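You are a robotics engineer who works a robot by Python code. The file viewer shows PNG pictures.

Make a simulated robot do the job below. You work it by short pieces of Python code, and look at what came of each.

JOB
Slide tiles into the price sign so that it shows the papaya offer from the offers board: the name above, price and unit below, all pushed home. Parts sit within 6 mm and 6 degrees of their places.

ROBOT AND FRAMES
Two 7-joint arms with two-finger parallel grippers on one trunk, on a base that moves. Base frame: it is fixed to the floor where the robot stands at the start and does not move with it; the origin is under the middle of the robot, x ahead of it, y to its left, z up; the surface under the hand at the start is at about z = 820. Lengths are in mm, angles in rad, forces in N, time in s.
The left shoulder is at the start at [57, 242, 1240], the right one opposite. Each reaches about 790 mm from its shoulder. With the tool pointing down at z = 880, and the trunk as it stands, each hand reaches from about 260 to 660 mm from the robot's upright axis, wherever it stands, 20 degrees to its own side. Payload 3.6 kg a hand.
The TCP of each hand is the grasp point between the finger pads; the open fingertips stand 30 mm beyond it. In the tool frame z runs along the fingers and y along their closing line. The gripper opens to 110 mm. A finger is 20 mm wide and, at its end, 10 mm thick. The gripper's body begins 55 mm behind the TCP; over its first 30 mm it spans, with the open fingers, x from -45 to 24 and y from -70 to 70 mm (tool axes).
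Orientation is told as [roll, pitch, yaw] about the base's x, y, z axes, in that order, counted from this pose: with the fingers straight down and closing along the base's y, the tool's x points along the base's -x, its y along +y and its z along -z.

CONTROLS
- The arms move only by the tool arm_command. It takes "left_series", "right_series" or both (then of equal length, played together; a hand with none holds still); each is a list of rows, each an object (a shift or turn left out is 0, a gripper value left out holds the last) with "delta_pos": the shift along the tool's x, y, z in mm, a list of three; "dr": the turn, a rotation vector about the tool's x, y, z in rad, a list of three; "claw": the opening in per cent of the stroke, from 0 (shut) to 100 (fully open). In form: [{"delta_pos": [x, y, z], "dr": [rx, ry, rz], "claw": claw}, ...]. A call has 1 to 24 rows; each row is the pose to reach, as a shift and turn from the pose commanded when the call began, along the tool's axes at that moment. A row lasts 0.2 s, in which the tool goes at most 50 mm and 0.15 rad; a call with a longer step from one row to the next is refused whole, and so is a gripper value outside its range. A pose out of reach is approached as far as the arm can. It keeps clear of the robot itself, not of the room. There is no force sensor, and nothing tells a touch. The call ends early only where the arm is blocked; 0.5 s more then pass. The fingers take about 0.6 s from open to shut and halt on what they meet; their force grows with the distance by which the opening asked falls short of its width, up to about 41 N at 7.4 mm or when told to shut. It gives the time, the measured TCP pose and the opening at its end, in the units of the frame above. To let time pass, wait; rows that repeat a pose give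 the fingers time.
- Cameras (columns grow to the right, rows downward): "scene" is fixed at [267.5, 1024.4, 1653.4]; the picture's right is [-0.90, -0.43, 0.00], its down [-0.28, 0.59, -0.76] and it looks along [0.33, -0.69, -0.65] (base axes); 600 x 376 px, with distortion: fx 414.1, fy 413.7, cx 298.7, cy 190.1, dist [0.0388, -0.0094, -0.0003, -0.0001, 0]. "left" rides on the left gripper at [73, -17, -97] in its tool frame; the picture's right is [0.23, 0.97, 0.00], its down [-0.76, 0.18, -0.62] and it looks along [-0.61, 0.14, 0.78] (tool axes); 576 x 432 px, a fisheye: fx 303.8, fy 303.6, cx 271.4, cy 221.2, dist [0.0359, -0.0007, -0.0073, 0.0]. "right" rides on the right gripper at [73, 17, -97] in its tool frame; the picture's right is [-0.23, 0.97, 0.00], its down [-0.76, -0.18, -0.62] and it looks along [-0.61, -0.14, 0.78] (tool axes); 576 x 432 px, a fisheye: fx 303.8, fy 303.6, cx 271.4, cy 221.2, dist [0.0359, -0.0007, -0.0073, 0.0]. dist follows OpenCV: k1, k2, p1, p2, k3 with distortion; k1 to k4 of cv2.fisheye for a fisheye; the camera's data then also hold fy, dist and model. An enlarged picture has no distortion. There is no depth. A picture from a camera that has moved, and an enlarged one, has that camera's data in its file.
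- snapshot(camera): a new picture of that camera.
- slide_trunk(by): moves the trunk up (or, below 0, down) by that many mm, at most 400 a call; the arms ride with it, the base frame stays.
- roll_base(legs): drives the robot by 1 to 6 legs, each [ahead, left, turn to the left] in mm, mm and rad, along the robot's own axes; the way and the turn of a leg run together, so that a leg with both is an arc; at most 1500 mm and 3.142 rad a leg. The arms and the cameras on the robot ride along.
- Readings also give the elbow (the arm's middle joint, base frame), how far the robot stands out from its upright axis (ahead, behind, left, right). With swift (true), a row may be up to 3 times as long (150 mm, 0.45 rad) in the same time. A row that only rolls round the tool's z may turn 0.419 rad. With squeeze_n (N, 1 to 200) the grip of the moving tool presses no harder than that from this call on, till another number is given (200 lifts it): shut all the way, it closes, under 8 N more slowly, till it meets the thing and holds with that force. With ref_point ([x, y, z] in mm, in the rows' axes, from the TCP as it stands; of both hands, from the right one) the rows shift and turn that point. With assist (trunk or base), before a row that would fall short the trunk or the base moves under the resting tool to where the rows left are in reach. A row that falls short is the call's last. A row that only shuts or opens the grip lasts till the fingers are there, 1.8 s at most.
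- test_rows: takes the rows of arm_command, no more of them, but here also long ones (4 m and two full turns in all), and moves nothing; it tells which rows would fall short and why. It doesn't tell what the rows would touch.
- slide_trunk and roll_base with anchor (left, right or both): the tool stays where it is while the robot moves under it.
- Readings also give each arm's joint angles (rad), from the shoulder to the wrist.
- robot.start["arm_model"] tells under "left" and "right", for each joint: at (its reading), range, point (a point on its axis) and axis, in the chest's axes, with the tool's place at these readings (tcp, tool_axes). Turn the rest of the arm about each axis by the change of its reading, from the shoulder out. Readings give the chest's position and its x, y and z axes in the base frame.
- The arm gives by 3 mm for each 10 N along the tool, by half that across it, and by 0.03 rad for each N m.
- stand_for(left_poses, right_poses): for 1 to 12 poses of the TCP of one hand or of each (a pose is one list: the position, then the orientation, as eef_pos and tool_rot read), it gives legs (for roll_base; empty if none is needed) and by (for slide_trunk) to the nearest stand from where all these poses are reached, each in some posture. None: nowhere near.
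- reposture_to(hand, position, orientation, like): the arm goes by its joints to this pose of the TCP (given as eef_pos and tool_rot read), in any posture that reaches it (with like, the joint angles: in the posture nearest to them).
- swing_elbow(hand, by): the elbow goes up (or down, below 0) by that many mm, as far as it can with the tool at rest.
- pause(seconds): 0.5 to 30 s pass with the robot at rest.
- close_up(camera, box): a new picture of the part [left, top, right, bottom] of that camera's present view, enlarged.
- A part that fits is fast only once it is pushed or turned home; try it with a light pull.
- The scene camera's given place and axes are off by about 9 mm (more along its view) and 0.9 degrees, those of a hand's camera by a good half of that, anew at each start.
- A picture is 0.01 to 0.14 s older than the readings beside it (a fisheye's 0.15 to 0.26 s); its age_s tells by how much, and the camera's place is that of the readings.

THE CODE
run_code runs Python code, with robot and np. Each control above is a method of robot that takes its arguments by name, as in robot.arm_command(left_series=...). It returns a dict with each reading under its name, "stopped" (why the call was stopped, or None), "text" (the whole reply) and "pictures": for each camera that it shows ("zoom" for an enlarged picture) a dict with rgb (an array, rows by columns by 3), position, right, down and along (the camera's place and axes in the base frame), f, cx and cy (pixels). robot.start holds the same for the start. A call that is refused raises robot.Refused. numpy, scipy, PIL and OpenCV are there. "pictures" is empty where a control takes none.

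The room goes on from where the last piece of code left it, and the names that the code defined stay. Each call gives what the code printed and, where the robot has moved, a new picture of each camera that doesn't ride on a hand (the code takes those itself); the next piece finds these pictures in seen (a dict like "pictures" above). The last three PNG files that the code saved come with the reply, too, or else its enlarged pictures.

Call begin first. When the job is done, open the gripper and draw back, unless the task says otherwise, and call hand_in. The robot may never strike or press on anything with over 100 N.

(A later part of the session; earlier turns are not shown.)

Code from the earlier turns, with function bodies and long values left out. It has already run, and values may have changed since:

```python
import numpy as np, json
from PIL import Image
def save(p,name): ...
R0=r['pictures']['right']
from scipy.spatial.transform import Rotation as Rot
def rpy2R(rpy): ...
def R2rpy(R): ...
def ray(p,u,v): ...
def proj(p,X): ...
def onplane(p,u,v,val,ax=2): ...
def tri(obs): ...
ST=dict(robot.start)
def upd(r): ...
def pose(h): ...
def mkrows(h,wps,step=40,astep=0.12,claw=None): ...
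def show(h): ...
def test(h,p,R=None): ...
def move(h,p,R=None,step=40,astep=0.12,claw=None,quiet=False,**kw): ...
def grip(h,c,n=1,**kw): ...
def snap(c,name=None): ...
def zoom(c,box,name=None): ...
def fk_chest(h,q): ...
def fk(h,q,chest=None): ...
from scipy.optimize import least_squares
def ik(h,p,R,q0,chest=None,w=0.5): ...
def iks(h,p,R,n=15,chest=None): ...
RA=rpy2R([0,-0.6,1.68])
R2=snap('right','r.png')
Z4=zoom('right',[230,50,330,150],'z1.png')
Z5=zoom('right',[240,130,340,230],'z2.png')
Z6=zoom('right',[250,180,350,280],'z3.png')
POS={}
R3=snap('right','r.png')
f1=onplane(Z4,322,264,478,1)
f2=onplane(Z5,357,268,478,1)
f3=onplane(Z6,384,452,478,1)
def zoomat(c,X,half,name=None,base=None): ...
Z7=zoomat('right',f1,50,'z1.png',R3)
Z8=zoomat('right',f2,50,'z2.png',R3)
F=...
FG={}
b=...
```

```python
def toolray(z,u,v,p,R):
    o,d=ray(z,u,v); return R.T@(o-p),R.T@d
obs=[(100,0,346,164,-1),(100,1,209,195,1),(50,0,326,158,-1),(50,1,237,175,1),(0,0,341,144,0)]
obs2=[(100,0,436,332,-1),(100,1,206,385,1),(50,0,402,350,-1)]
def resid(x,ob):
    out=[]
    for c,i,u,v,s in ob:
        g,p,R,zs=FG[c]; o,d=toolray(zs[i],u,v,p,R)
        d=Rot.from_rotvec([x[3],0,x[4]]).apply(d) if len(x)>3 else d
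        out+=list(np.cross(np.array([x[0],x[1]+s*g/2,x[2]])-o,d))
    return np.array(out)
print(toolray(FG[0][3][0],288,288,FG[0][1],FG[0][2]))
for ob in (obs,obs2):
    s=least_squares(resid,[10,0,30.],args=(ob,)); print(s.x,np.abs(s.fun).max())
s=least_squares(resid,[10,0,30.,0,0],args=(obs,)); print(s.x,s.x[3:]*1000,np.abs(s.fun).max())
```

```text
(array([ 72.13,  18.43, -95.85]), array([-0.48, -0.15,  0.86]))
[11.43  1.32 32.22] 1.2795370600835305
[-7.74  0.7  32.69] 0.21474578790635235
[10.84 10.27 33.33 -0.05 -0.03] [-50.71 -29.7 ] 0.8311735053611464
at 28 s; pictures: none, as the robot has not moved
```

```python
def camintool(pic,p,R):
    C=np.array([pic['right'],pic['down'],pic['along']]).T
    return R.T@(np.array(pic['position'])-p),R.T@C
for pic,ps in ((R2,POS['Z4']),(R3,POS['Z7']),(b,pose('right')),(R0,(np.array(robot.start['right_eef_pos']),rpy2R(robot.start['right_tool_rot'])))):
    t,C=camintool(pic,*ps); print(t,np.round(C.T.ravel(),4).tolist())
for c in FG:
    print(c,FG[c][1],R2rpy(FG[c][2]).round(4).tolist(),FG[c][3][0]['position'],FG[c][3][1]['position'])
r=robot.snapshot(camera='right'); print(r.keys())
```

```text
[ 72.    15.85 -96.85] [-0.2269, 0.9739, -0.0006, -0.7617, -0.1779, -0.623, -0.6069, -0.1409, 0.7821]
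[ 72.42  15.65 -94.66] [-0.227, 0.9739, 0.0002, -0.7612, -0.1774, -0.6239, -0.6075, -0.1418, 0.7816]
[ 72.13  18.43 -95.85] [-0.2252, 0.9744, 0.0005, -0.7622, -0.1759, -0.623, -0.6069, -0.1408, 0.7822]
[ 72.98  16.37 -97.45] [-0.2288, 0.9736, -0.0009, -0.7604, -0.1792, -0.6243, -0.6079, -0.1422, 0.7812]
100 [ 440.    49.9 1077.4] [0.0, -0.601, 1.676] [ 435.2  -66.4 1116.2] [ 435.2  -66.4 1116.2]
50 [ 439.9   49.6 1077.5] [0.002, -0.601, 1.676] [ 435.1  -66.6 1116.4] [ 435.1  -66.6 1116.4]
0 [ 440.1   48.2 1077. ] [0.002, -0.601, 1.676] [ 433.9  -66.8 1115.3] [ 433.9  -66.8 1115.3]
dict_keys(['stopped', 'text', 'taken', 'pictures'])
at 28 s; pictures: none, as the robot has not moved
```

```python
CAMT={'right':np.array([73,17,-97.]),'left':np.array([73,-17,-97.])}
def toolray(z,u,v,p,R,h='right'):
    o,d=ray(z,u,v); return CAMT[h],R.T@d
for ob in (obs,obs2):
    s=least_squares(resid,[10,0,30.],args=(ob,)); print(s.x,np.abs(s.fun).max())
s=least_squares(resid,[10,0,30.,0,0],args=(obs,)); print(s.x,s.x[3:]*1000,np.abs(s.fun).max())
# centre seam of closed fingers
g,p,R,zs=FG[0]
for (u,v) in [(341,144),(337,350),(333,570)]:
    o,d=toolray(zs[0],u,v,p,R); print(o+d*(12-o[0])/d[0])
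```

```text
[11.53  0.92 32.31] 0.3985187706117941
[-7.69  0.66 32.74] 0.3029257586357943
[11.37  2.   32.47 -0.   -0.01] [-4.24 -7.58] 0.443568573856318
[12.    1.25 31.62]
[12.    1.26  2.99]
[ 12.     1.28 -18.95]
at 28 s; pictures: none, as the robot has not moved
```

```python
CORR={'right':np.array([-1.9,-1.1,-2.5]),'left':np.zeros(3)}
def fix(pic,c):
    if c in CORR and 'raw' not in pic:
        p,R=pose(c); pic['raw']=np.array(pic['position']); pic['tool']=(p,R)
        pic['position']=0.5*(pic['raw']+p+R@CAMT[c])+R@CORR[c]
    return pic
def snap(c,name=None):
    p=fix(robot.snapshot(camera=c)['pictures'][c],c)
    if name: save(p,name)
    return p
def zoom(c,box,name=None):
    p=fix(robot.close_up(camera=c,box=[int(b) for b in box])['pictures']['zoom'],c)
    if name: save(p,name)
    return p
def settle(t=0.5): upd(robot.pause(seconds=t))
RB=rpy2R([0,-0.3,1.3])
test('right',[470,-90,990],RB)
move('right',[470,-90,990],RB,claw=100); settle()
V1=snap('right','r.png')
V1a=zoomat('right',[508,-72,865],55,'z1.png',V1)
V1b=zoomat('right',[502,2,865],45,'z2.png',V1)
```

```text
every row is in reach
right [470.9 -87.8 989.3] [-0.006, -0.306, 1.302] gap 109.9 elbow [203.9, -275.8, 1109.6] q [1.23, 1.36, -0.866, 1.904, -2.014, 1.871, 1.85] t 29.3
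at 30 s; pictures: scene, r.png, z1.png, z2.png
```

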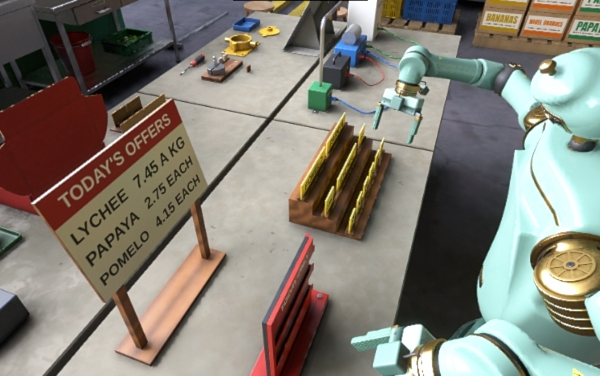

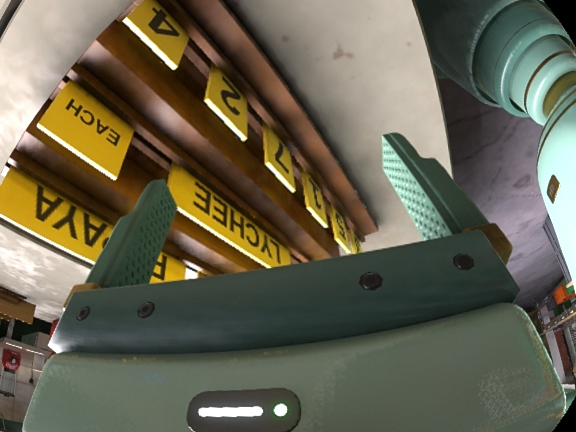

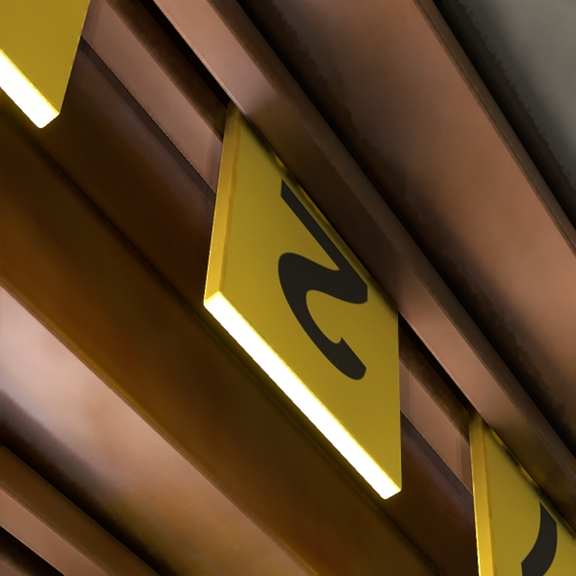

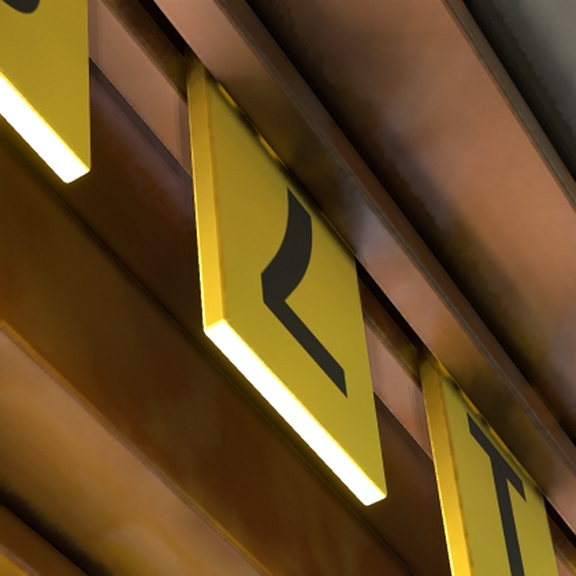

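```python
V1c=zoom('right',[20,70,150,200],'z3.png')
RG=rpy2R([0,-0.5,1.655])
move('right',[515,-100,960],RG); settle()
V2=snap('right','r.png')
V2a=zoomat('right',[508,-72,865],55,'z1.png',V2)
V2b=zoomat('right',[502,2,865],45,'z2.png',V2)
Image.fromarray(np.hstack([V2a['rgb'],V2b['rgb']])).save('z1.png')
save(V1c,'z3.png'); save(V2,'r.png')
```

```text
right [ 514.3 -101.2  961.1] [-0.001, -0.502, 1.658] gap 109.9 elbow [245.5, -254.7, 1091.3] q [1.253, 1.204, -0.932, 1.508, -1.897, 1.936, 1.216] t 31.3
at 32 s; pictures: scene, z1.png, z3.png, r.png
```

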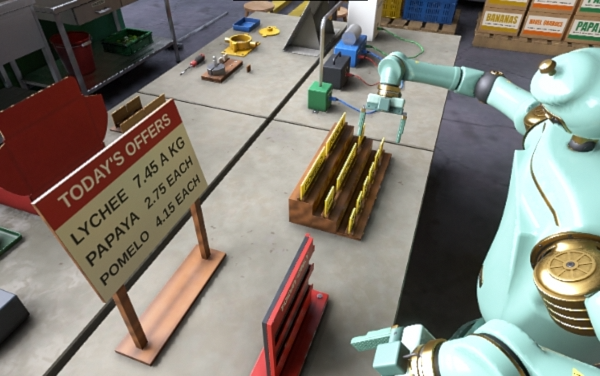

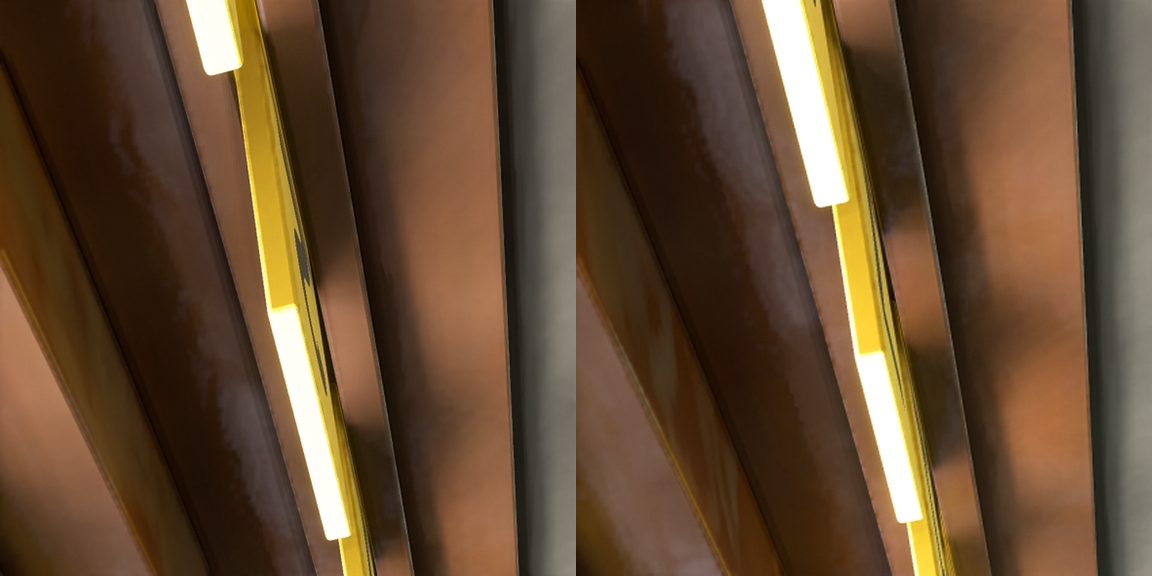

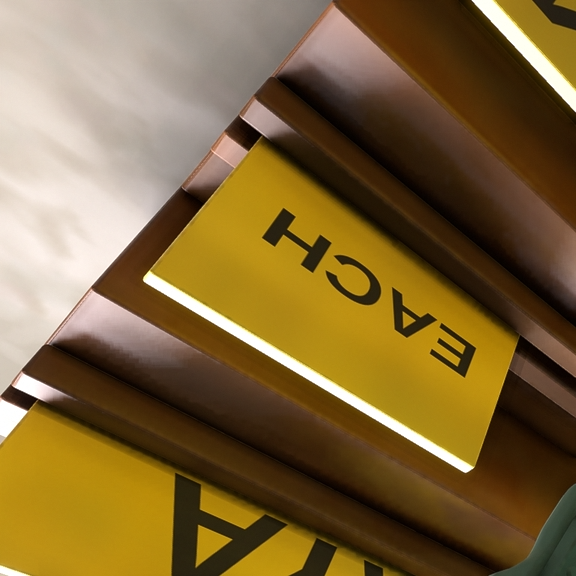

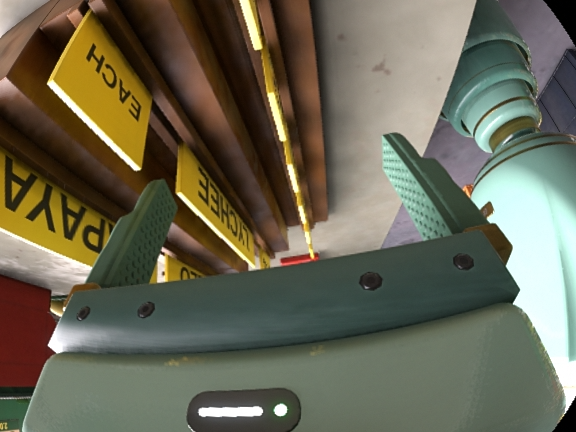

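```python
V2c=zoom('right',[30,40,170,180],'z3.png')
T={'2 Rf':[(V1a,219,292),(V2a,295,305)],'2 Rb':[(V1a,204,303),(V2a,271,310)],'2 Lf':[(V1a,401,490),(V2a,350,537)],'2 Lb':[(V1a,386,500),(V2a,328,541)],
'4 Lf':[(V1a,58,117),(V2a,242,67)],'4 Lb':[(V1a,41,129),(V2a,208,76)],
'7 Rf':[(V1b,223,319),(V2b,883-576,351)],'7 Rb':[(V1b,204,330),(V2b,859-576,355)],'7 Lf':[(V1b,386,497),(V2b,921-576,519)],'7 Lb':[(V1b,367,506),(V2b,898-576,523)]}
TP={}
for k,v in T.items(): TP[k],e=tri(v); print(k,TP[k],e)
# slot lip height
print(onplane(V1a,398,312,TP['2 Lf'][1],1), onplane(V1a,240,112,TP['2 Rf'][1],1))
```

```text
2 Rf [507.26 -94.91 888.22] [0.13, 0.13]
2 Rb [510.22 -94.62 888.11] [0.2, 0.2]
2 Lf [503.7  -50.68 888.59] [0.01, 0.01]
2 Lb [507.1  -49.99 888.22] [0.1, 0.1]
4 Lf [ 509.38 -124.85  888.4 ] [0.33, 0.33]
4 Lb [ 512.72 -124.48  887.94] [0.12, 0.12]
7 Rf [501.55 -21.25 888.74] [0.17, 0.17]
7 Rb [504.59 -20.81 888.58] [0.3, 0.3]
7 Lf [498.27  23.62 888.6 ] [0.1, 0.1]
7 Lb [501.64  24.26 888.36] [0.12, 0.12]
[503.26 -50.68 837.77] [506.77 -94.91 837.04]
at 32 s; pictures: z3.png
```

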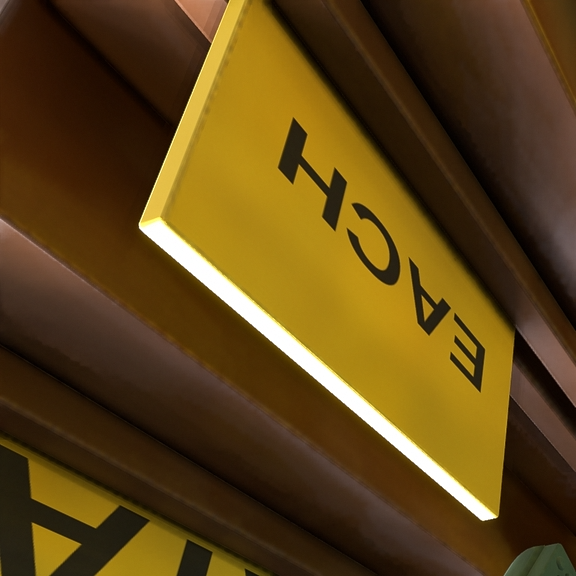

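```python
print('EACH',tri([(V1c,150,271),(V2c,160,217)]),tri([(V1c,474,467),(V2c,497,517)]))
for pics,key in (((Z4,Z5,Z6,R2),'Z4'),((Z7,Z8,R3),'Z7')):
    p,R=POS[key]
    for pic in pics:
        if 'raw' not in pic:
            pic['raw']=np.array(pic['position']); pic['position']=0.5*(pic['raw']+p+R@CAMT['right'])+R@CORR['right']
SP={}
for k,v in F.items(): SP[k],e=tri(v); print(k,SP[k],e)
def yawof(a,b): d=np.array(b)-np.array(a); return np.arctan2(-d[0],d[1])
z=SP['B9'][2]
a_,b_=onplane(Z5,366,358,z),onplane(Z5,401,576,z); print(a_,b_,yawof(a_,b_))
z=SP['A7'][2]
a_,b_=onplane(Z4,328,344,z),onplane(Z4,362,576,z); print(a_,b_,yawof(a_,b_))
a_,b_=onplane(Z7,353,375,z),onplane(Z7,576,515,z); print(a_,b_,yawof(a_,b_))
b1=tri([(R2,297,46),(R3,229,58)]);b2=tri([(Z5,399,241),(R3,335,148)]); print(b1,b2,yawof(b1[0],b2[0]))
def U(yaw): return np.array([-np.sin(yaw),np.cos(yaw),0])
def N(yaw): return np.array([np.cos(yaw),np.sin(yaw),0])
ZZ=np.array([0,0,1.])
RY=0.0775; A=0.5
RG=rpy2R([0,-A,np.pi/2+RY])
def grasp_tcp(C,tu=11,tz=-22,yaw=RY,R=None):
    R=RG if R is None else R
    return np.array(C)+tu*U(yaw)+tz*ZZ-30*R[:,2]
C2=(TP['2 Rf']+TP['2 Rb'])/2
G=grasp_tcp(C2); print(G)
move('right',G+ZZ*40,RG,claw=18); settle()
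W=snap('right','r.png'); Wz=zoomat('right',C2+10*U(RY),50,'z1.png',W)
```

```text
EACH (array([ 583.13, -163.86,  926.6 ]), [0.01, 0.01]) (array([577.67, -99.78, 927.43]), [0.08, 0.08])
A1 [495.99 480.93 869.54] [0.33, 0.33]
A2 [484.97 480.49 869.47] [0.19, 0.19]
A3 [496.05 480.99 878.16] [0.32, 0.32]
A4 [485.07 480.44 878.04] [0.42, 0.42]
A5 [485.15 480.34 885.93] [0.24, 0.24]
A6 [486.89 480.16 886.1 ] [0.23, 0.23]
A7 [485.5  487.99 886.04] [0.24, 0.24]
B1 [496.16 480.45 942.69] [0.12, 0.12]
B2 [485.33 479.96 942.61] [0.23, 0.23]
B3 [496.23 480.61 948.51] [0.3, 0.3]
B4 [485.41 480.29 948.32] [0.18, 0.18]
B5 [485.21 480.09 934.66] [0.1, 0.1]
B6 [486.98 480.05 934.71] [0.15, 0.15]
B7 [485.39 479.97 956.17] [0.08, 0.08]
B8 [487.18 480.01 956.1 ] [0.08, 0.08]
B9 [485.5  487.46 956.38] [0.2, 0.2]
P1 [503.04 481.59 835.93] [0.34, 0.34]
P2 [495.95 480.97 836.07] [0.27, 0.27]
P3 [485.17 488.5  836.04] [0.24, 0.24]
[485.43 487.99 956.38] [476.95 588.27 956.38] 0.08435041883803221
[485.45 488.38 886.04] [480.62 555.77 886.04] 0.07164991983059933
[485.36 487.57 886.04] [483.62 557.71 886.04] 0.024781719155084845
(array([470.59, 472.31, 837.09]), [0.38, 0.38]) (array([454.65, 687.32, 845.26]), [0.24, 0.24]) 0.07399471733659024
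[509.   -98.14 892.49]
right [509.7 -98.5 931.5] [0.001, -0.497, 1.648] gap 20.2 elbow [238.5, -257.0, 1081.0] q [1.169, 1.216, -0.922, 1.539, -1.868, 1.838, 1.257] t 32.5
at 33 s; pictures: scene, r.png, z1.png
```

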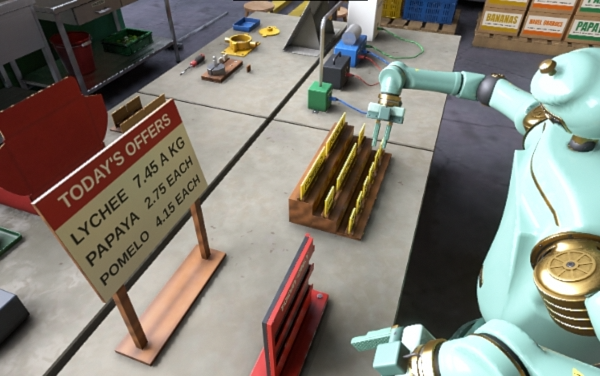

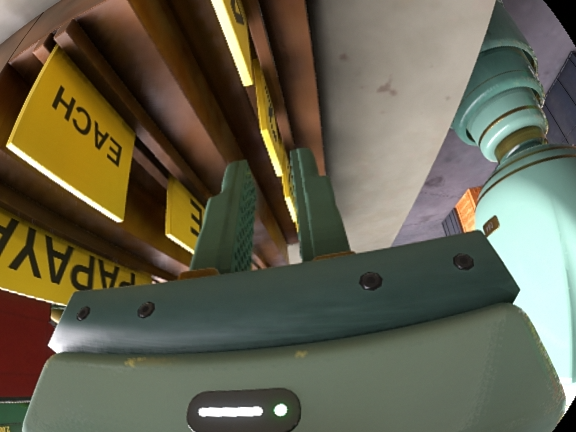

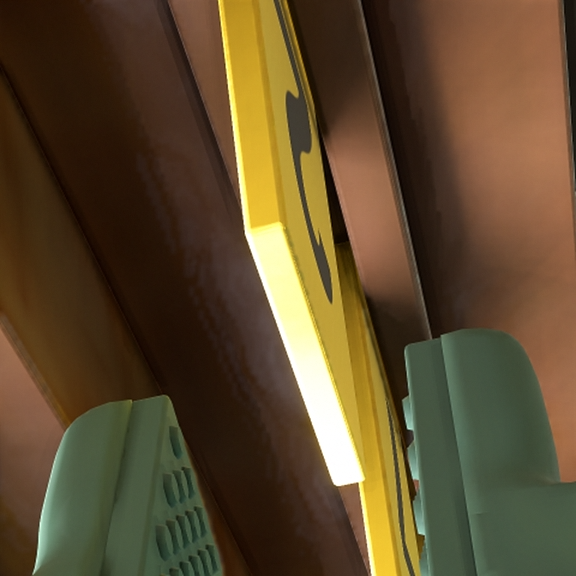

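```python
print(proj(Wz,[TP['2 Rb'],TP['2 Rf'],TP['2 Lf'],TP['2 Lb']]))
for k,uv in (('2 Rb',(246,232)),('2 Rf',(283,224)),('2 Lf',(363,481)),('2 Lb',(334,486))):
    print(k,*tri(T[k]+[(Wz,*uv)]))
move('right',G,RG,step=15); settle()
W=snap('right','r.png'); Wz=zoomat('right',C2+10*U(RY)-15*ZZ,70,'z1.png',W)
```

```text
[[253.51 239.61]
 [285.84 232.78]
 [368.81 488.18]
 [339.57 493.32]]
2 Rb [510.55 -94.2  887.2 ] [0.26, 0.47, 0.42]
2 Rf [507.4  -94.62 887.46] [0.3, 0.31, 0.39]
2 Lf [504.01 -49.95 887.55] [0.13, 0.5, 0.47]
2 Lb [507.42 -49.26 887.17] [0.23, 0.49, 0.47]
right [507.5 -99.2 893.3] [0.001, -0.5, 1.648] gap 20.2 elbow [232.1, -257.2, 1070.6] q [1.084, 1.199, -0.925, 1.52, -1.848, 1.737, 1.257] t 34.1
at 35 s; pictures: scene, r.png, z1.png
```

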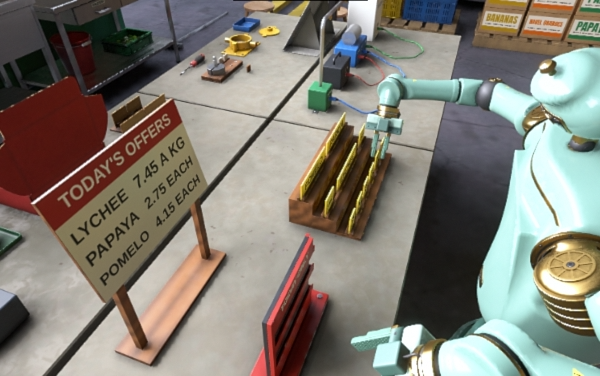

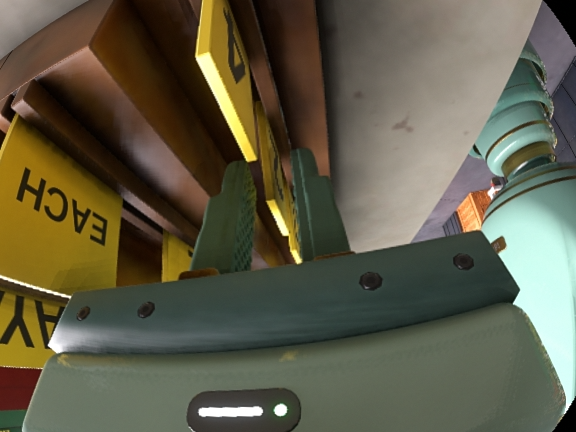

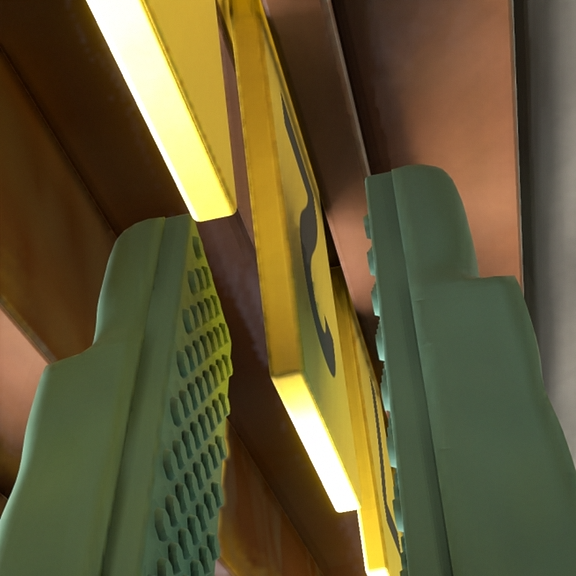

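```python
def tray(z,u,v,h='right'):
    p,R=z['tool']; o,d=ray(z,u,v); return CAMT[h]+CORR[h],R.T@d
def tplane(z,u,v,y,h='right'):
    o,d=tray(z,u,v,h); return o+d*(y-o[1])/d[1]
p,R=Wz['tool']
for uv in ((271,378),(302,372),(357,508),(335,512)):
    X=onplane(Wz,*uv,887.5); print(X,R.T@(X-p))
def rel(h,d,R=None,step=10,**kw):
    p,R0_=pose(h); return move(h,p+np.array(d,float),R if R is not None else R0_,step=step,**kw)
```

```text
[510.41 -93.58 887.5 ] [-1.7  -3.14  7.97]
[506.94 -93.85 887.5 ] [-1.7   0.34  7.98]
[504.09 -49.27 887.5 ] [-40.96  -0.3   29.27]
[507.31 -48.97 887.5 ] [-41.01  -3.53  29.29]
at 35 s; pictures: none, as the robot has not moved
```

```python
def nudge(h,d,rv=(0,0,0),n=1,claw=None,**kw):
    p,R=pose(h); d=np.array(d,float); rv=np.array(rv,float)
    rows=[]
    for i in range(1,n+1):
        row={'delta_pos':(R.T@d*i/n).tolist(),'dr':(R.T@rv*i/n).tolist()}
        if claw is not None: row['claw']=claw
        rows.append(row)
    r=upd(robot.arm_command(**{h+'_series':rows},**kw))
    if r['stopped']: print('STOPPED',r['stopped'])
    show(h); return r
nudge('right',1.4*N(RY))
grip('right',0); settle(); show('right')
W=snap('right'); Wg=zoomat('right',C2+10*U(RY)-15*ZZ,70,'z1.png',W)
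nudge('right',[0,0,25],n=4)
nudge('right',[0,0,70],n=3); settle()
W=snap('right','r.png'); p,R=pose('right'); H2=zoomat('right',p+R@np.array([0,0,45]),90,'z2.png',W)
```

```text
right [510.5 -97.5 894. ] [0.002, -0.497, 1.648] gap 20.2 elbow [230.7, -254.9, 1068.8] q [1.091, 1.192, -0.929, 1.511, -1.854, 1.742, 1.255] t 35.1
gap 3.0 None
right [509.5 -97.9 893.2] [0.008, -0.497, 1.646] gap 3.0 elbow [234.8, -250.8, 1067.5] q [1.094, 1.19, -0.932, 1.508, -1.855, 1.749, 1.251] t 36.2
right [509.9 -96.  918.4] [-0.003, -0.5, 1.644] gap 3.0 elbow [235.3, -253.6, 1077.5] q [1.133, 1.21, -0.918, 1.536, -1.859, 1.791, 1.269] t 37.4
right [509.6 -97.  987.8] [-0.002, -0.499, 1.643] gap 3.0 elbow [238.9, -256.9, 1097.2] q [1.297, 1.222, -0.913, 1.553, -1.909, 1.991, 1.257] t 38.3
at 39 s; pictures: scene, z1.png, r.png, z2.png
```

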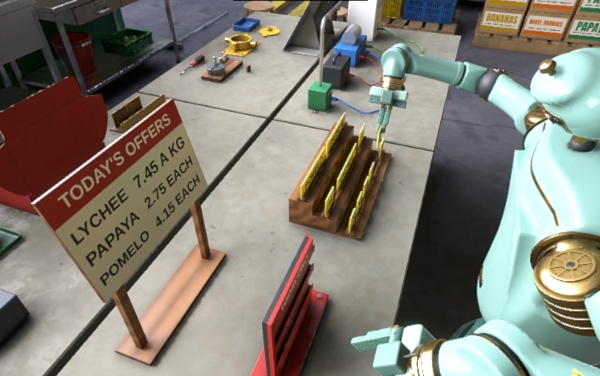

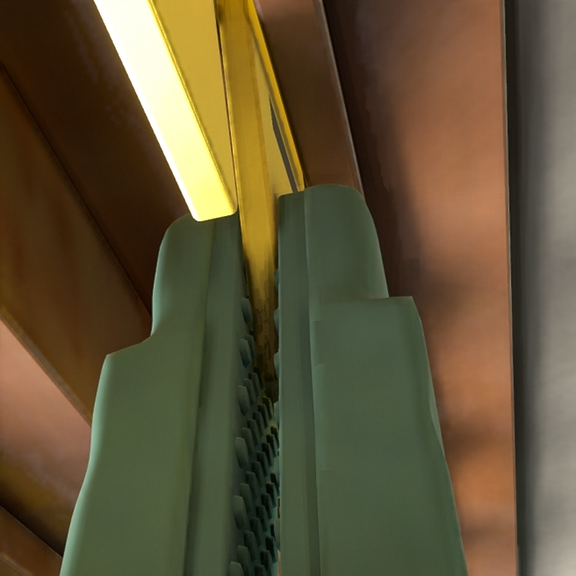

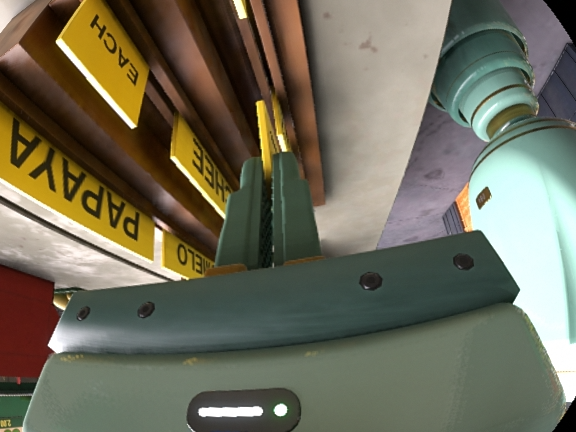

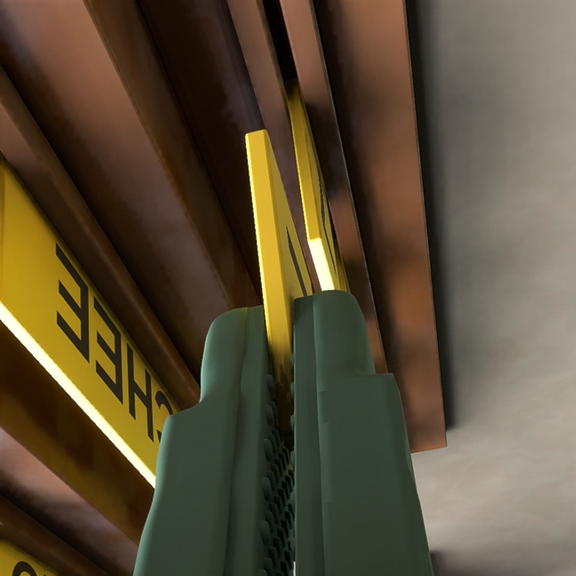

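```python
SY=0.078; RS=rpy2R([0,-A,np.pi/2+SY])
M=np.array([491.5,480.5,0])
move('right',[505,0,1020],RS)
move('right',[497,390,1020],RS)
move('right',M-70*U(SY)+ZZ*946.3,RS); settle()
for P,rp in (([385,540,965],[0,-0.78,-0.1]),([385,580,965],[0,-0.78,-0.4]),([385,560,950],[0,-0.6,-0.2])):
    q,e=ik('left',np.array(P,float),rpy2R(rp),ST['left_joint angles']); print(q,e,fk('left',q)[2][3])
    test('left',P,rpy2R(rp))
W=snap('right','r.png')
```

```text
right [ 504.1   -0.2 1019.8] [-0.003, -0.5, 1.65] gap 3.0 elbow [278.8, -232.6, 1094.1] q [1.358, 1.075, -0.881, 1.73, -1.957, 1.995, 1.569] t 39.8
right [ 497.1  391.  1019. ] [0.002, -0.496, 1.649] gap 3.0 elbow [398.6, 52.9, 1084.3] q [1.541, 0.059, -1.096, 1.372, -2.292, 1.81, 2.232] t 42.2
right [496.3 410.  947.4] [0.003, -0.499, 1.652] gap 3.0 elbow [384.9, 66.1, 1044.7] q [1.398, 0.009, -1.121, 1.307, -2.374, 1.7, 2.215] t 43.1
[-0.34  2.39  0.11  2.51  0.54 -0.71  2.22] 25.31664026671744 [ 174.73  720.7  1324.79]
left hand would fall short: row 2, 3, 4, 5, 6 (row 2: joint 4 at its end (1 is at the shoulder); short by 16.0 mm and 0.017 rad; the last pose is in reach with the trunk moved by 50.0 mm; with assist the robot looks for a place from which the rows are in reach)
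[ 1.05  1.63 -1.06  2.47  1.25 -0.83  0.81] 0.0040162715045203275 [  39.48  811.2  1147.66]
every row is in reach
[-0.34  2.09  0.2   2.5   1.04 -0.81  1.54] 0.009971705239523199 [ 133.2   774.44 1265.01]
left hand would fall short: row 3, 4, 5, 6 (row 3: joint 4 at its end (1 is at the shoulder); short by 18.0 mm and 0.017 rad; another posture of the arm reaches the last pose; with assist the robot looks for a place from which the rows are in reach)
at 44 s; pictures: scene, r.png
```

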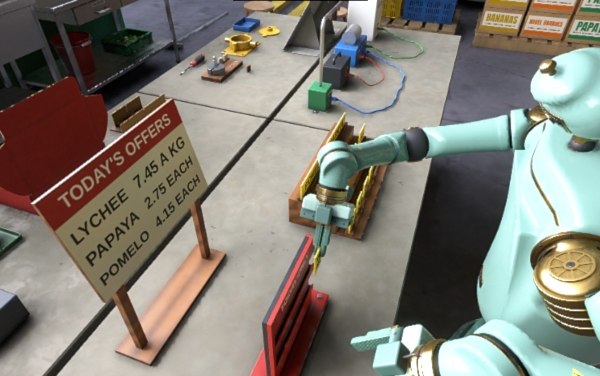

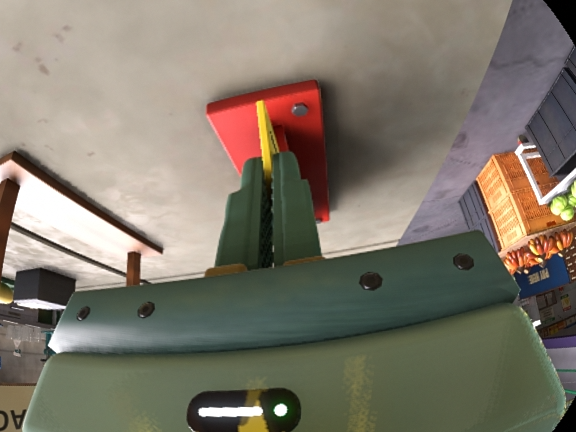

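```python
RLv=rpy2R([0,-0.78,-0.4])
move('left',[370,600,1000],RLv)
move('left',[385,570,962],RLv); settle(); show('right')
LV=snap('left','l.png')
LZ=zoomat('left',[491,460,912],65,'z1.png',LV)
```

```text
left [368.5 599.  999.7] [-0.001, -0.779, -0.398] gap 109.9 elbow [6.4, 803.0, 1186.1] q [0.97, 1.791, -0.881, 2.494, 1.48, -0.764, 0.648] t 45.2
left [386.  570.6 963.5] [-0.003, -0.777, -0.396] gap 109.9 elbow [42.8, 810.3, 1141.2] q [0.915, 1.602, -0.916, 2.491, 1.229, -0.874, 0.864] t 46.7
right [497.4 410.2 946.6] [0.006, -0.508, 1.647] gap 3.0 elbow [388.9, 65.1, 1042.9] q [1.396, 0.01, -1.115, 1.312, -2.37, 1.698, 2.217] t 47.2
at 47 s; pictures: scene, l.png, z1.png
```

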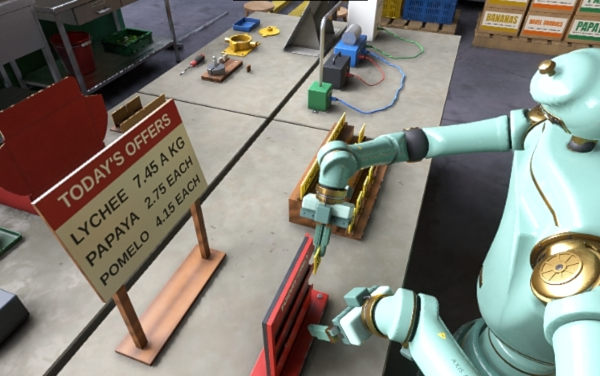

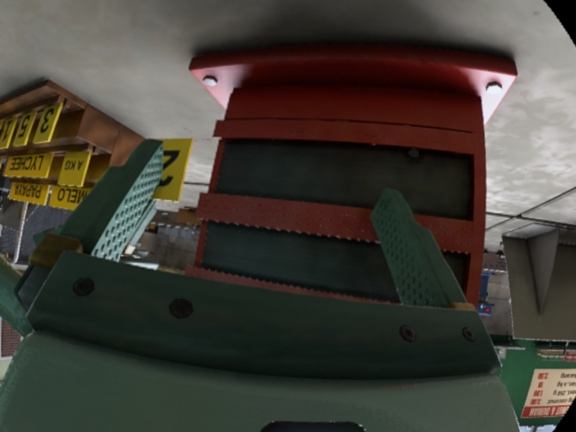

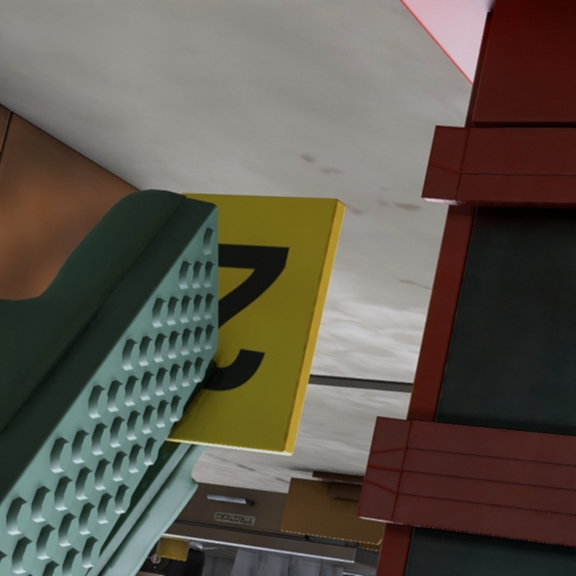

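```python
grip('left',0)
nudge('right',14*U(SY),n=2); settle()
LV=snap('left','l.png')
LZ=zoomat('left',[491,462,912],60,'z1.png',LV)
for k in ('A2','A5','B5','B7','B2','A4'): print(k,proj(LZ,SP[k]))
W=snap('right'); RZ=zoom('right',[220,70,340,190],'z2.png')
```

```text
gap 0.0 None
right [494.9 425.4 946.4] [0.005, -0.504, 1.647] gap 3.0 elbow [385.2, 82.4, 1043.7] q [1.405, -0.031, -1.121, 1.271, -2.375, 1.688, 2.224] t 49.8
A2 [[426.92 106.58]]
A5 [[411.07 184.46]]
B5 [[362.52 421.7 ]]
B7 [[340.63 530.5 ]]
B2 [[354.23 461.66]]
A4 [[418.84 147.  ]]
at 50 s; pictures: scene, l.png, z1.png, z2.png
```

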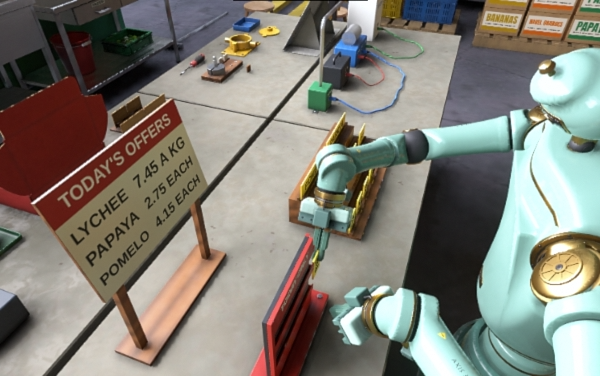

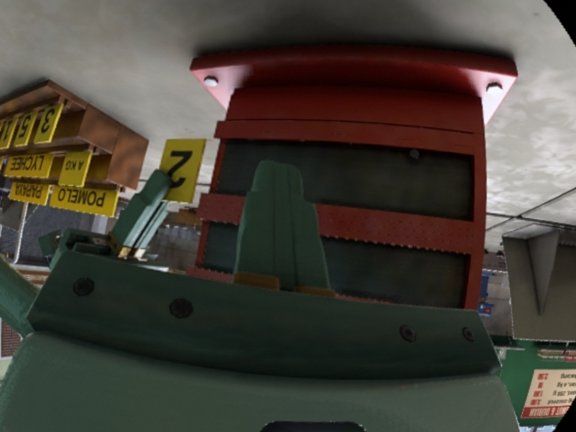

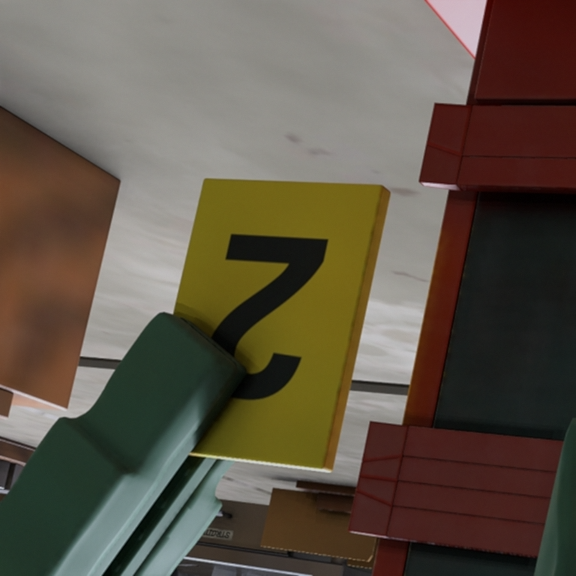

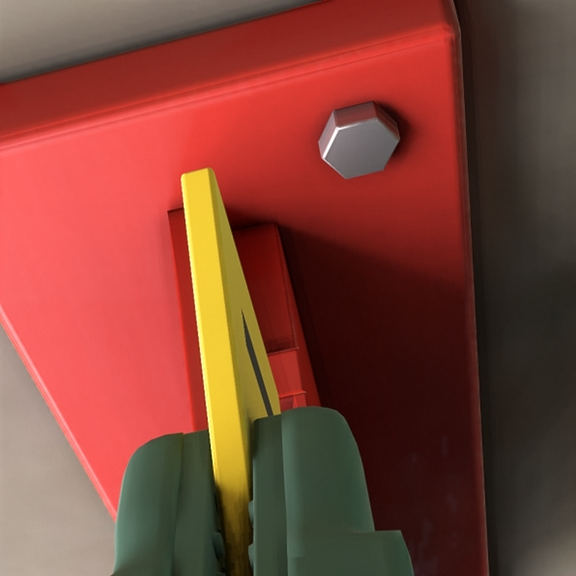

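```python
def S(X):  # sign frame: u along channel from mouth, n away from robot from slot centre, z
    d=np.array(X)-M; return np.array([d@U(SY),d@N(SY),d[2]])
def Sinv(u,n,z): return M+u*U(SY)+n*N(SY)+z*ZZ
def refit(pic,obs):
    q=dict(pic); p0=np.array(pic['position'])
    def f(x):
        q['position']=p0+x
        return np.concatenate([(proj(q,[SP[k] for k in obs])-np.array(list(obs.values()))).ravel(),0.7*x])
    s=least_squares(f,np.zeros(3)); q['position']=p0+s.x; print('refit',s.x,'res',np.abs(s.fun[:-3]).max().round(1)); return q
def onN(pic,u,v,n):
    o,d=ray(pic,u,v); t=((M+n*N(SY)-o)@N(SY))/(d@N(SY)); return S(o+d*t)
for k in SP: print(k,S(SP[k]))
q=refit(LZ,{'A2':(434,103),'A5':(419,182),'B5':(370,421),'B7':(349,532)})
print('tcp',S(pose('right')[0]))
for uv in ((204,179),(383,185),(325,468)): print(onN(q,*uv,-1.5))
q=refit(RZ,{'A2':(298,350),'A4':(303,393),'P1':(168,210),'P3':(276,223)})
for uv in ((181,175),(212,168)): print(S(onplane(q,*uv,882)))
```

```text
A1 [  0.08   4.51 869.54]
A2 [  0.5   -6.51 869.47]
A3 [  0.13   4.58 878.16]
A4 [  0.44  -6.42 878.04]
A5 [  0.33  -6.35 885.93]
A6 [  0.02  -4.62 886.1 ]
A7 [  7.94  -5.4  886.04]
B1 [ -0.41   4.64 942.69]
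B2 [ -0.06  -6.19 942.61]
B3 [ -0.26   4.72 948.51]
B4 [  0.27  -6.09 948.32]
B5 [  0.08  -6.3  934.66]
B6 [ -0.09  -4.54 934.71]
B7 [ -0.05  -6.14 956.17]
B8 [ -0.15  -4.35 956.1 ]
B9 [  7.4   -5.43 956.38]
P1 [  0.19  11.59 835.93]
P2 [  0.13   4.47 836.07]
P3 [  8.47  -5.69 836.04]
refit [ 1.45 -2.37 -0.06] res 1.0
tcp [-55.4   -0.82 946.4 ]
[-55.36  -1.5  884.11]
[-10.96  -1.5  884.52]
[-11.07  -1.5  943.83]
refit [-0.25 -0.09  0.01] res 1.8
[-51.52   0.72 882.  ]
[-51.42  -3.02 882.  ]
at 50 s; pictures: none, as the robot has not moved
```

```python
qL=refit(LZ,{'A2':(434,103),'A5':(419,182),'B5':(370,421),'B7':(349,532)})
qR=refit(RZ,{'A2':(298,350),'A4':(303,393),'P1':(168,210),'P3':(276,223)})
X,e=tri([(qL,204,179),(qR,212,168)]); print(S(X),e)
n=S(X)[1]
for uv in ((204,179),(383,185),(325,468)): print(onN(qL,*uv,n))
print('fingertip corners',onN(qL,165,312,n-10),onN(qL,247,372,n-2))
p,R=pose('right'); print(S(p+R@[10,0,30]),S(p+R@[-10,0,30]))
print(tplane(RZ,212,168,1.5),tplane(RZ,181,175,-1.5),tplane(H2,267,129,1.5),tplane(H2,246,133,-1.5), R.T@(X-p))
```

```text
refit [ 1.45 -2.37 -0.06] res 1.0
refit [-0.25 -0.09  0.01] res 1.8
[-53.96  -3.23 884.78] [0.15, 0.15]
[-53.8   -3.23 884.9 ]
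[ -9.77  -3.23 885.31]
[ -9.87  -3.23 944.13]
fingertip corners [-47.05 -13.23 917.84] [-31.02  -5.23 926.71]
[-49.58  -1.03 915.32] [-32.1   -1.01 925.03]
[27.58  1.5  61.4 ] [29.55 -1.5  54.34] [26.62  1.5  64.72] [28.93 -1.5  56.87] [28.66  2.03 54.59]
at 50 s; pictures: none, as the robot has not moved
```

```python
def sn(du=0,dn=0,dz=0,n=1,h='right',**kw):
    r=nudge(h,du*U(SY)+dn*N(SY)+dz*ZZ,n=n,**kw); print('  S',S(pose(h)[0])); return r
sn(7,1.7,-4.3,n=2); settle()
LV=snap('left')
LZ=zoomat('left',[491,462,912],60,'z1.png',LV)
RZ=zoom('right',[220,70,340,190],'z2.png')
```

```text
right [496.  432.1 944.2] [0.006, -0.503, 1.647] gap 3.0 elbow [386.1, 85.5, 1043.2] q [1.403, -0.058, -1.126, 1.234, -2.379, 1.674, 2.218] t 51.0
  S [-48.6    0.71 944.2 ]
at 52 s; pictures: scene, z1.png, z2.png
```

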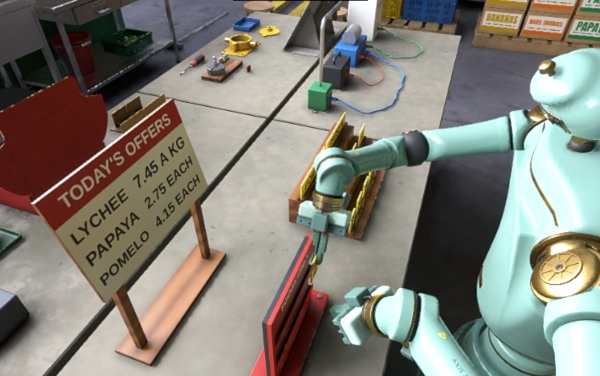

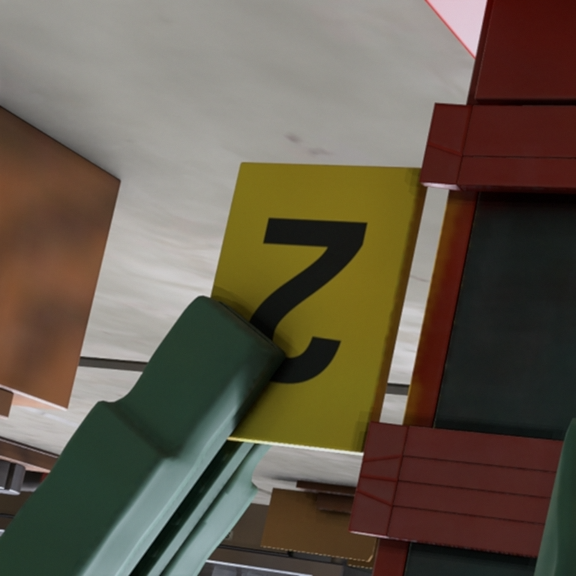

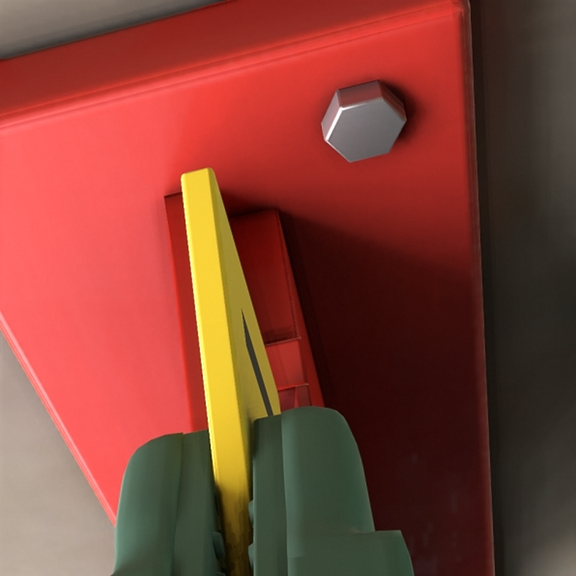

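```python
qL=refit(LZ,{'A2':(434,103),'A5':(419,182),'B5':(370,421),'B7':(349,532)})
qR=refit(RZ,{'A2':(301,338),'A4':(308,384),'P1':(164,196),'P3':(277,209)})
X,e=tri([(qL,241,162),(qR,212,168)]); print(S(X),e)
n=S(X)[1]
for uv in ((241,162),(419,168),(362,450)): print(onN(qL,*uv,n))
print('fingertip corners',onN(qL,283,352,n-2))
```

```text
refit [ 1.43 -2.45 -0.08] res 1.1
refit [-0.22  0.49  0.06] res 0.5
[-46.3   -2.11 880.38] [0.0, 0.0]
[-46.3   -2.11 880.38]
[ -3.05  -2.11 881.  ]
[ -3.19  -2.11 939.6 ]
fingertip corners [-24.41  -4.11 921.7 ]
at 52 s; pictures: none, as the robot has not moved
```

```python
ALIGN_LOW=S(pose('right')[0]); print(ALIGN_LOW)
for uv in ((73,293),(482,231),(49,350),(519,293)):
    o,d=tray(W,*uv); print(o+d*(-55-o[2])/d[2])
sn(-30,n=2)
move('right',[497,390,1020],RS)
move('right',[505,0,1020],RG)
move('right',[509.5,-97.8,940],RG)
move('right',[509.3,-97.8,908],RG,step=10); settle()
W=snap('right','r.png'); RZ=zoom('right',[215,50,325,160],'z2.png')
```

```text
[-48.59   0.52 944.3 ]
[ 24.19 -52.52 -55.  ]
[ 22.99  53.58 -55.  ]
[ -10.07 -100.44  -55.  ]
[ -9.85  77.95 -55.  ]
right [498.3 400.9 943.4] [0.006, -0.507, 1.65] gap 3.0 elbow [387.5, 55.9, 1037.1] q [1.386, 0.038, -1.119, 1.34, -2.365, 1.695, 2.218] t 52.4
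  S [-79.89   0.58 943.4 ]
right [ 495.6  390.2 1020. ] [0.002, -0.497, 1.647] gap 3.0 elbow [399.6, 50.1, 1082.3] q [1.538, 0.058, -1.084, 1.379, -2.307, 1.824, 2.234] t 53.3
right [ 503.    -1.  1019.5] [-0.006, -0.501, 1.649] gap 3.0 elbow [276.9, -235.1, 1091.8] q [1.351, 1.082, -0.878, 1.737, -1.951, 1.984, 1.576] t 55.7
right [511.3 -97.2 940.5] [-0.006, -0.501, 1.649] gap 3.0 elbow [237.5, -257.0, 1082.7] q [1.173, 1.215, -0.906, 1.545, -1.876, 1.854, 1.262] t 56.9
right [509.8 -96.5 907.7] [0.003, -0.499, 1.644] gap 3.0 elbow [234.6, -252.2, 1075.6] q [1.108, 1.199, -0.913, 1.525, -1.866, 1.78, 1.26] t 58.2
at 59 s; pictures: scene, r.png, z2.png
```

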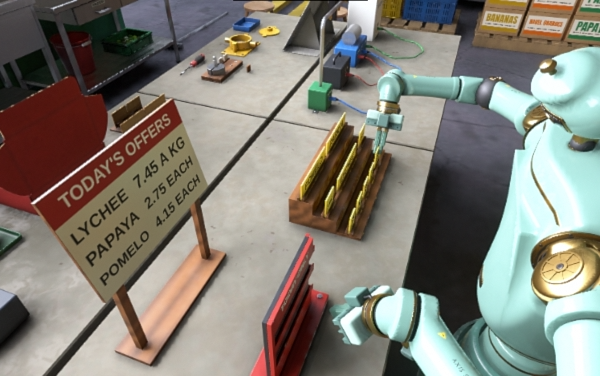

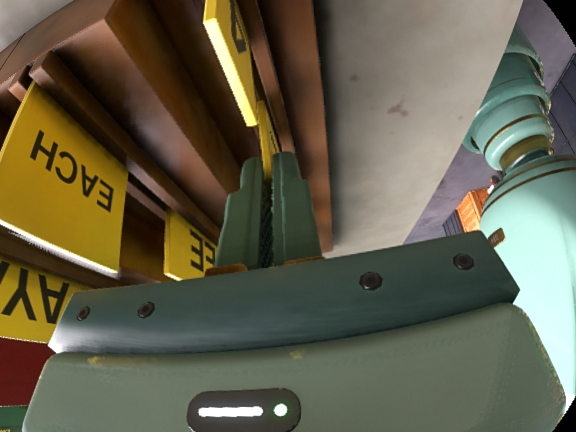

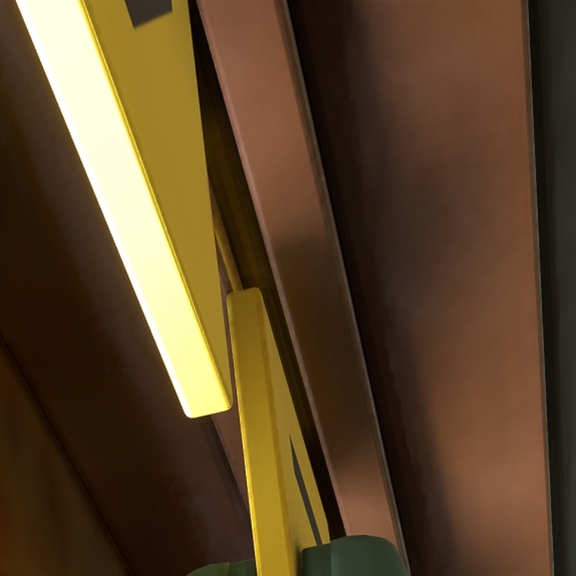

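```python
p,R=RZ['tool']
for zz in (838,842):
  for uv in ((198,0),(273,290),(345,537),(243,288),(213,185)):
    X=onplane(RZ,*uv,zz); print(zz,X,R.T@(X-p))
print(tplane(RZ,260,288,1.7),tplane(RZ,227,293,-1.7))
for uv in ((260,288),(227,293)):
    X=onplane(RZ,*uv,845); print(X,R.T@(X-p))
```

```text
838 [ 508.39 -123.47  838.  ] [56.93  3.33 48.48]
838 [506.38 -87.54 838.  ] [25.33  2.66 65.7 ]
838 [502.39 -37.69 838.  ] [-18.58   2.92  89.63]
838 [509.79 -88.65 838.  ] [26.52 -0.66 65.04]
838 [ 510.67 -103.29  838.  ] [39.4  -0.45 58.02]
842 [ 508.2  -126.18  842.  ] [57.37  3.73 43.68]
842 [506.25 -91.41 842.  ] [26.8   3.08 60.34]
842 [502.4  -43.18 842.  ] [-15.69   3.33  83.5 ]
842 [509.55 -92.49 842.  ] [27.95 -0.13 59.7 ]
842 [ 510.41 -106.66  842.  ] [40.41  0.07 52.91]
[27.12  1.7  62.86] [28.55 -1.7  58.78]
[507.53 -94.93 845.  ] [28.53  2.08 55.98]
[511.23 -95.08 845.  ] [28.9  -1.6  55.77]
at 59 s; pictures: none, as the robot has not moved
```

```python
nudge('right',-1.1*N(RY)-4*ZZ,n=2); settle()
W=snap('right'); RZ=zoom('right',[225,65,305,145],'z1.png')
```

```text
right [507.9 -96.5 903.5] [0.003, -0.496, 1.644] gap 3.0 elbow [234.8, -255.4, 1072.0] q [1.094, 1.203, -0.911, 1.531, -1.861, 1.766, 1.264] t 59.5
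at 60 s; pictures: scene, z1.png
```

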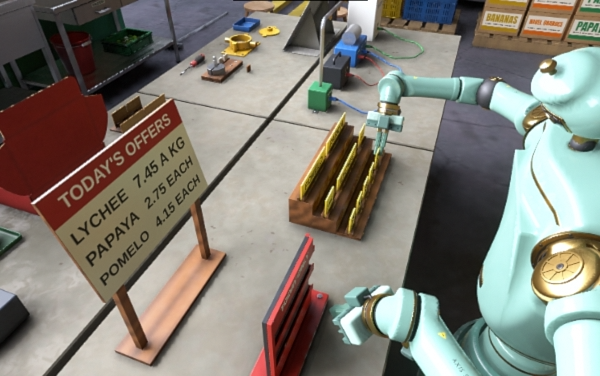

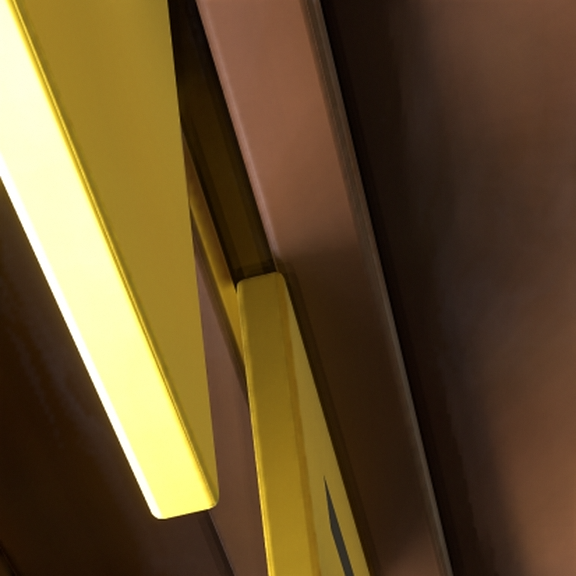

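```python
nudge('right',0.5*N(RY)); nudge('right',-6*ZZ,n=4); settle()
W=snap('right'); RZ=zoom('right',[225,65,305,145],'z1.png')
```

```text
right [509.6 -97.3 904.9] [0.004, -0.497, 1.644] gap 3.0 elbow [236.3, -257.7, 1073.1] q [1.098, 1.201, -0.913, 1.527, -1.862, 1.768, 1.262] t 60.7
right [508.7 -97.  899. ] [0.004, -0.497, 1.644] gap 3.0 elbow [233.2, -255.6, 1071.8] q [1.086, 1.197, -0.913, 1.522, -1.861, 1.754, 1.262] t 61.8
at 62 s; pictures: scene, z1.png
```

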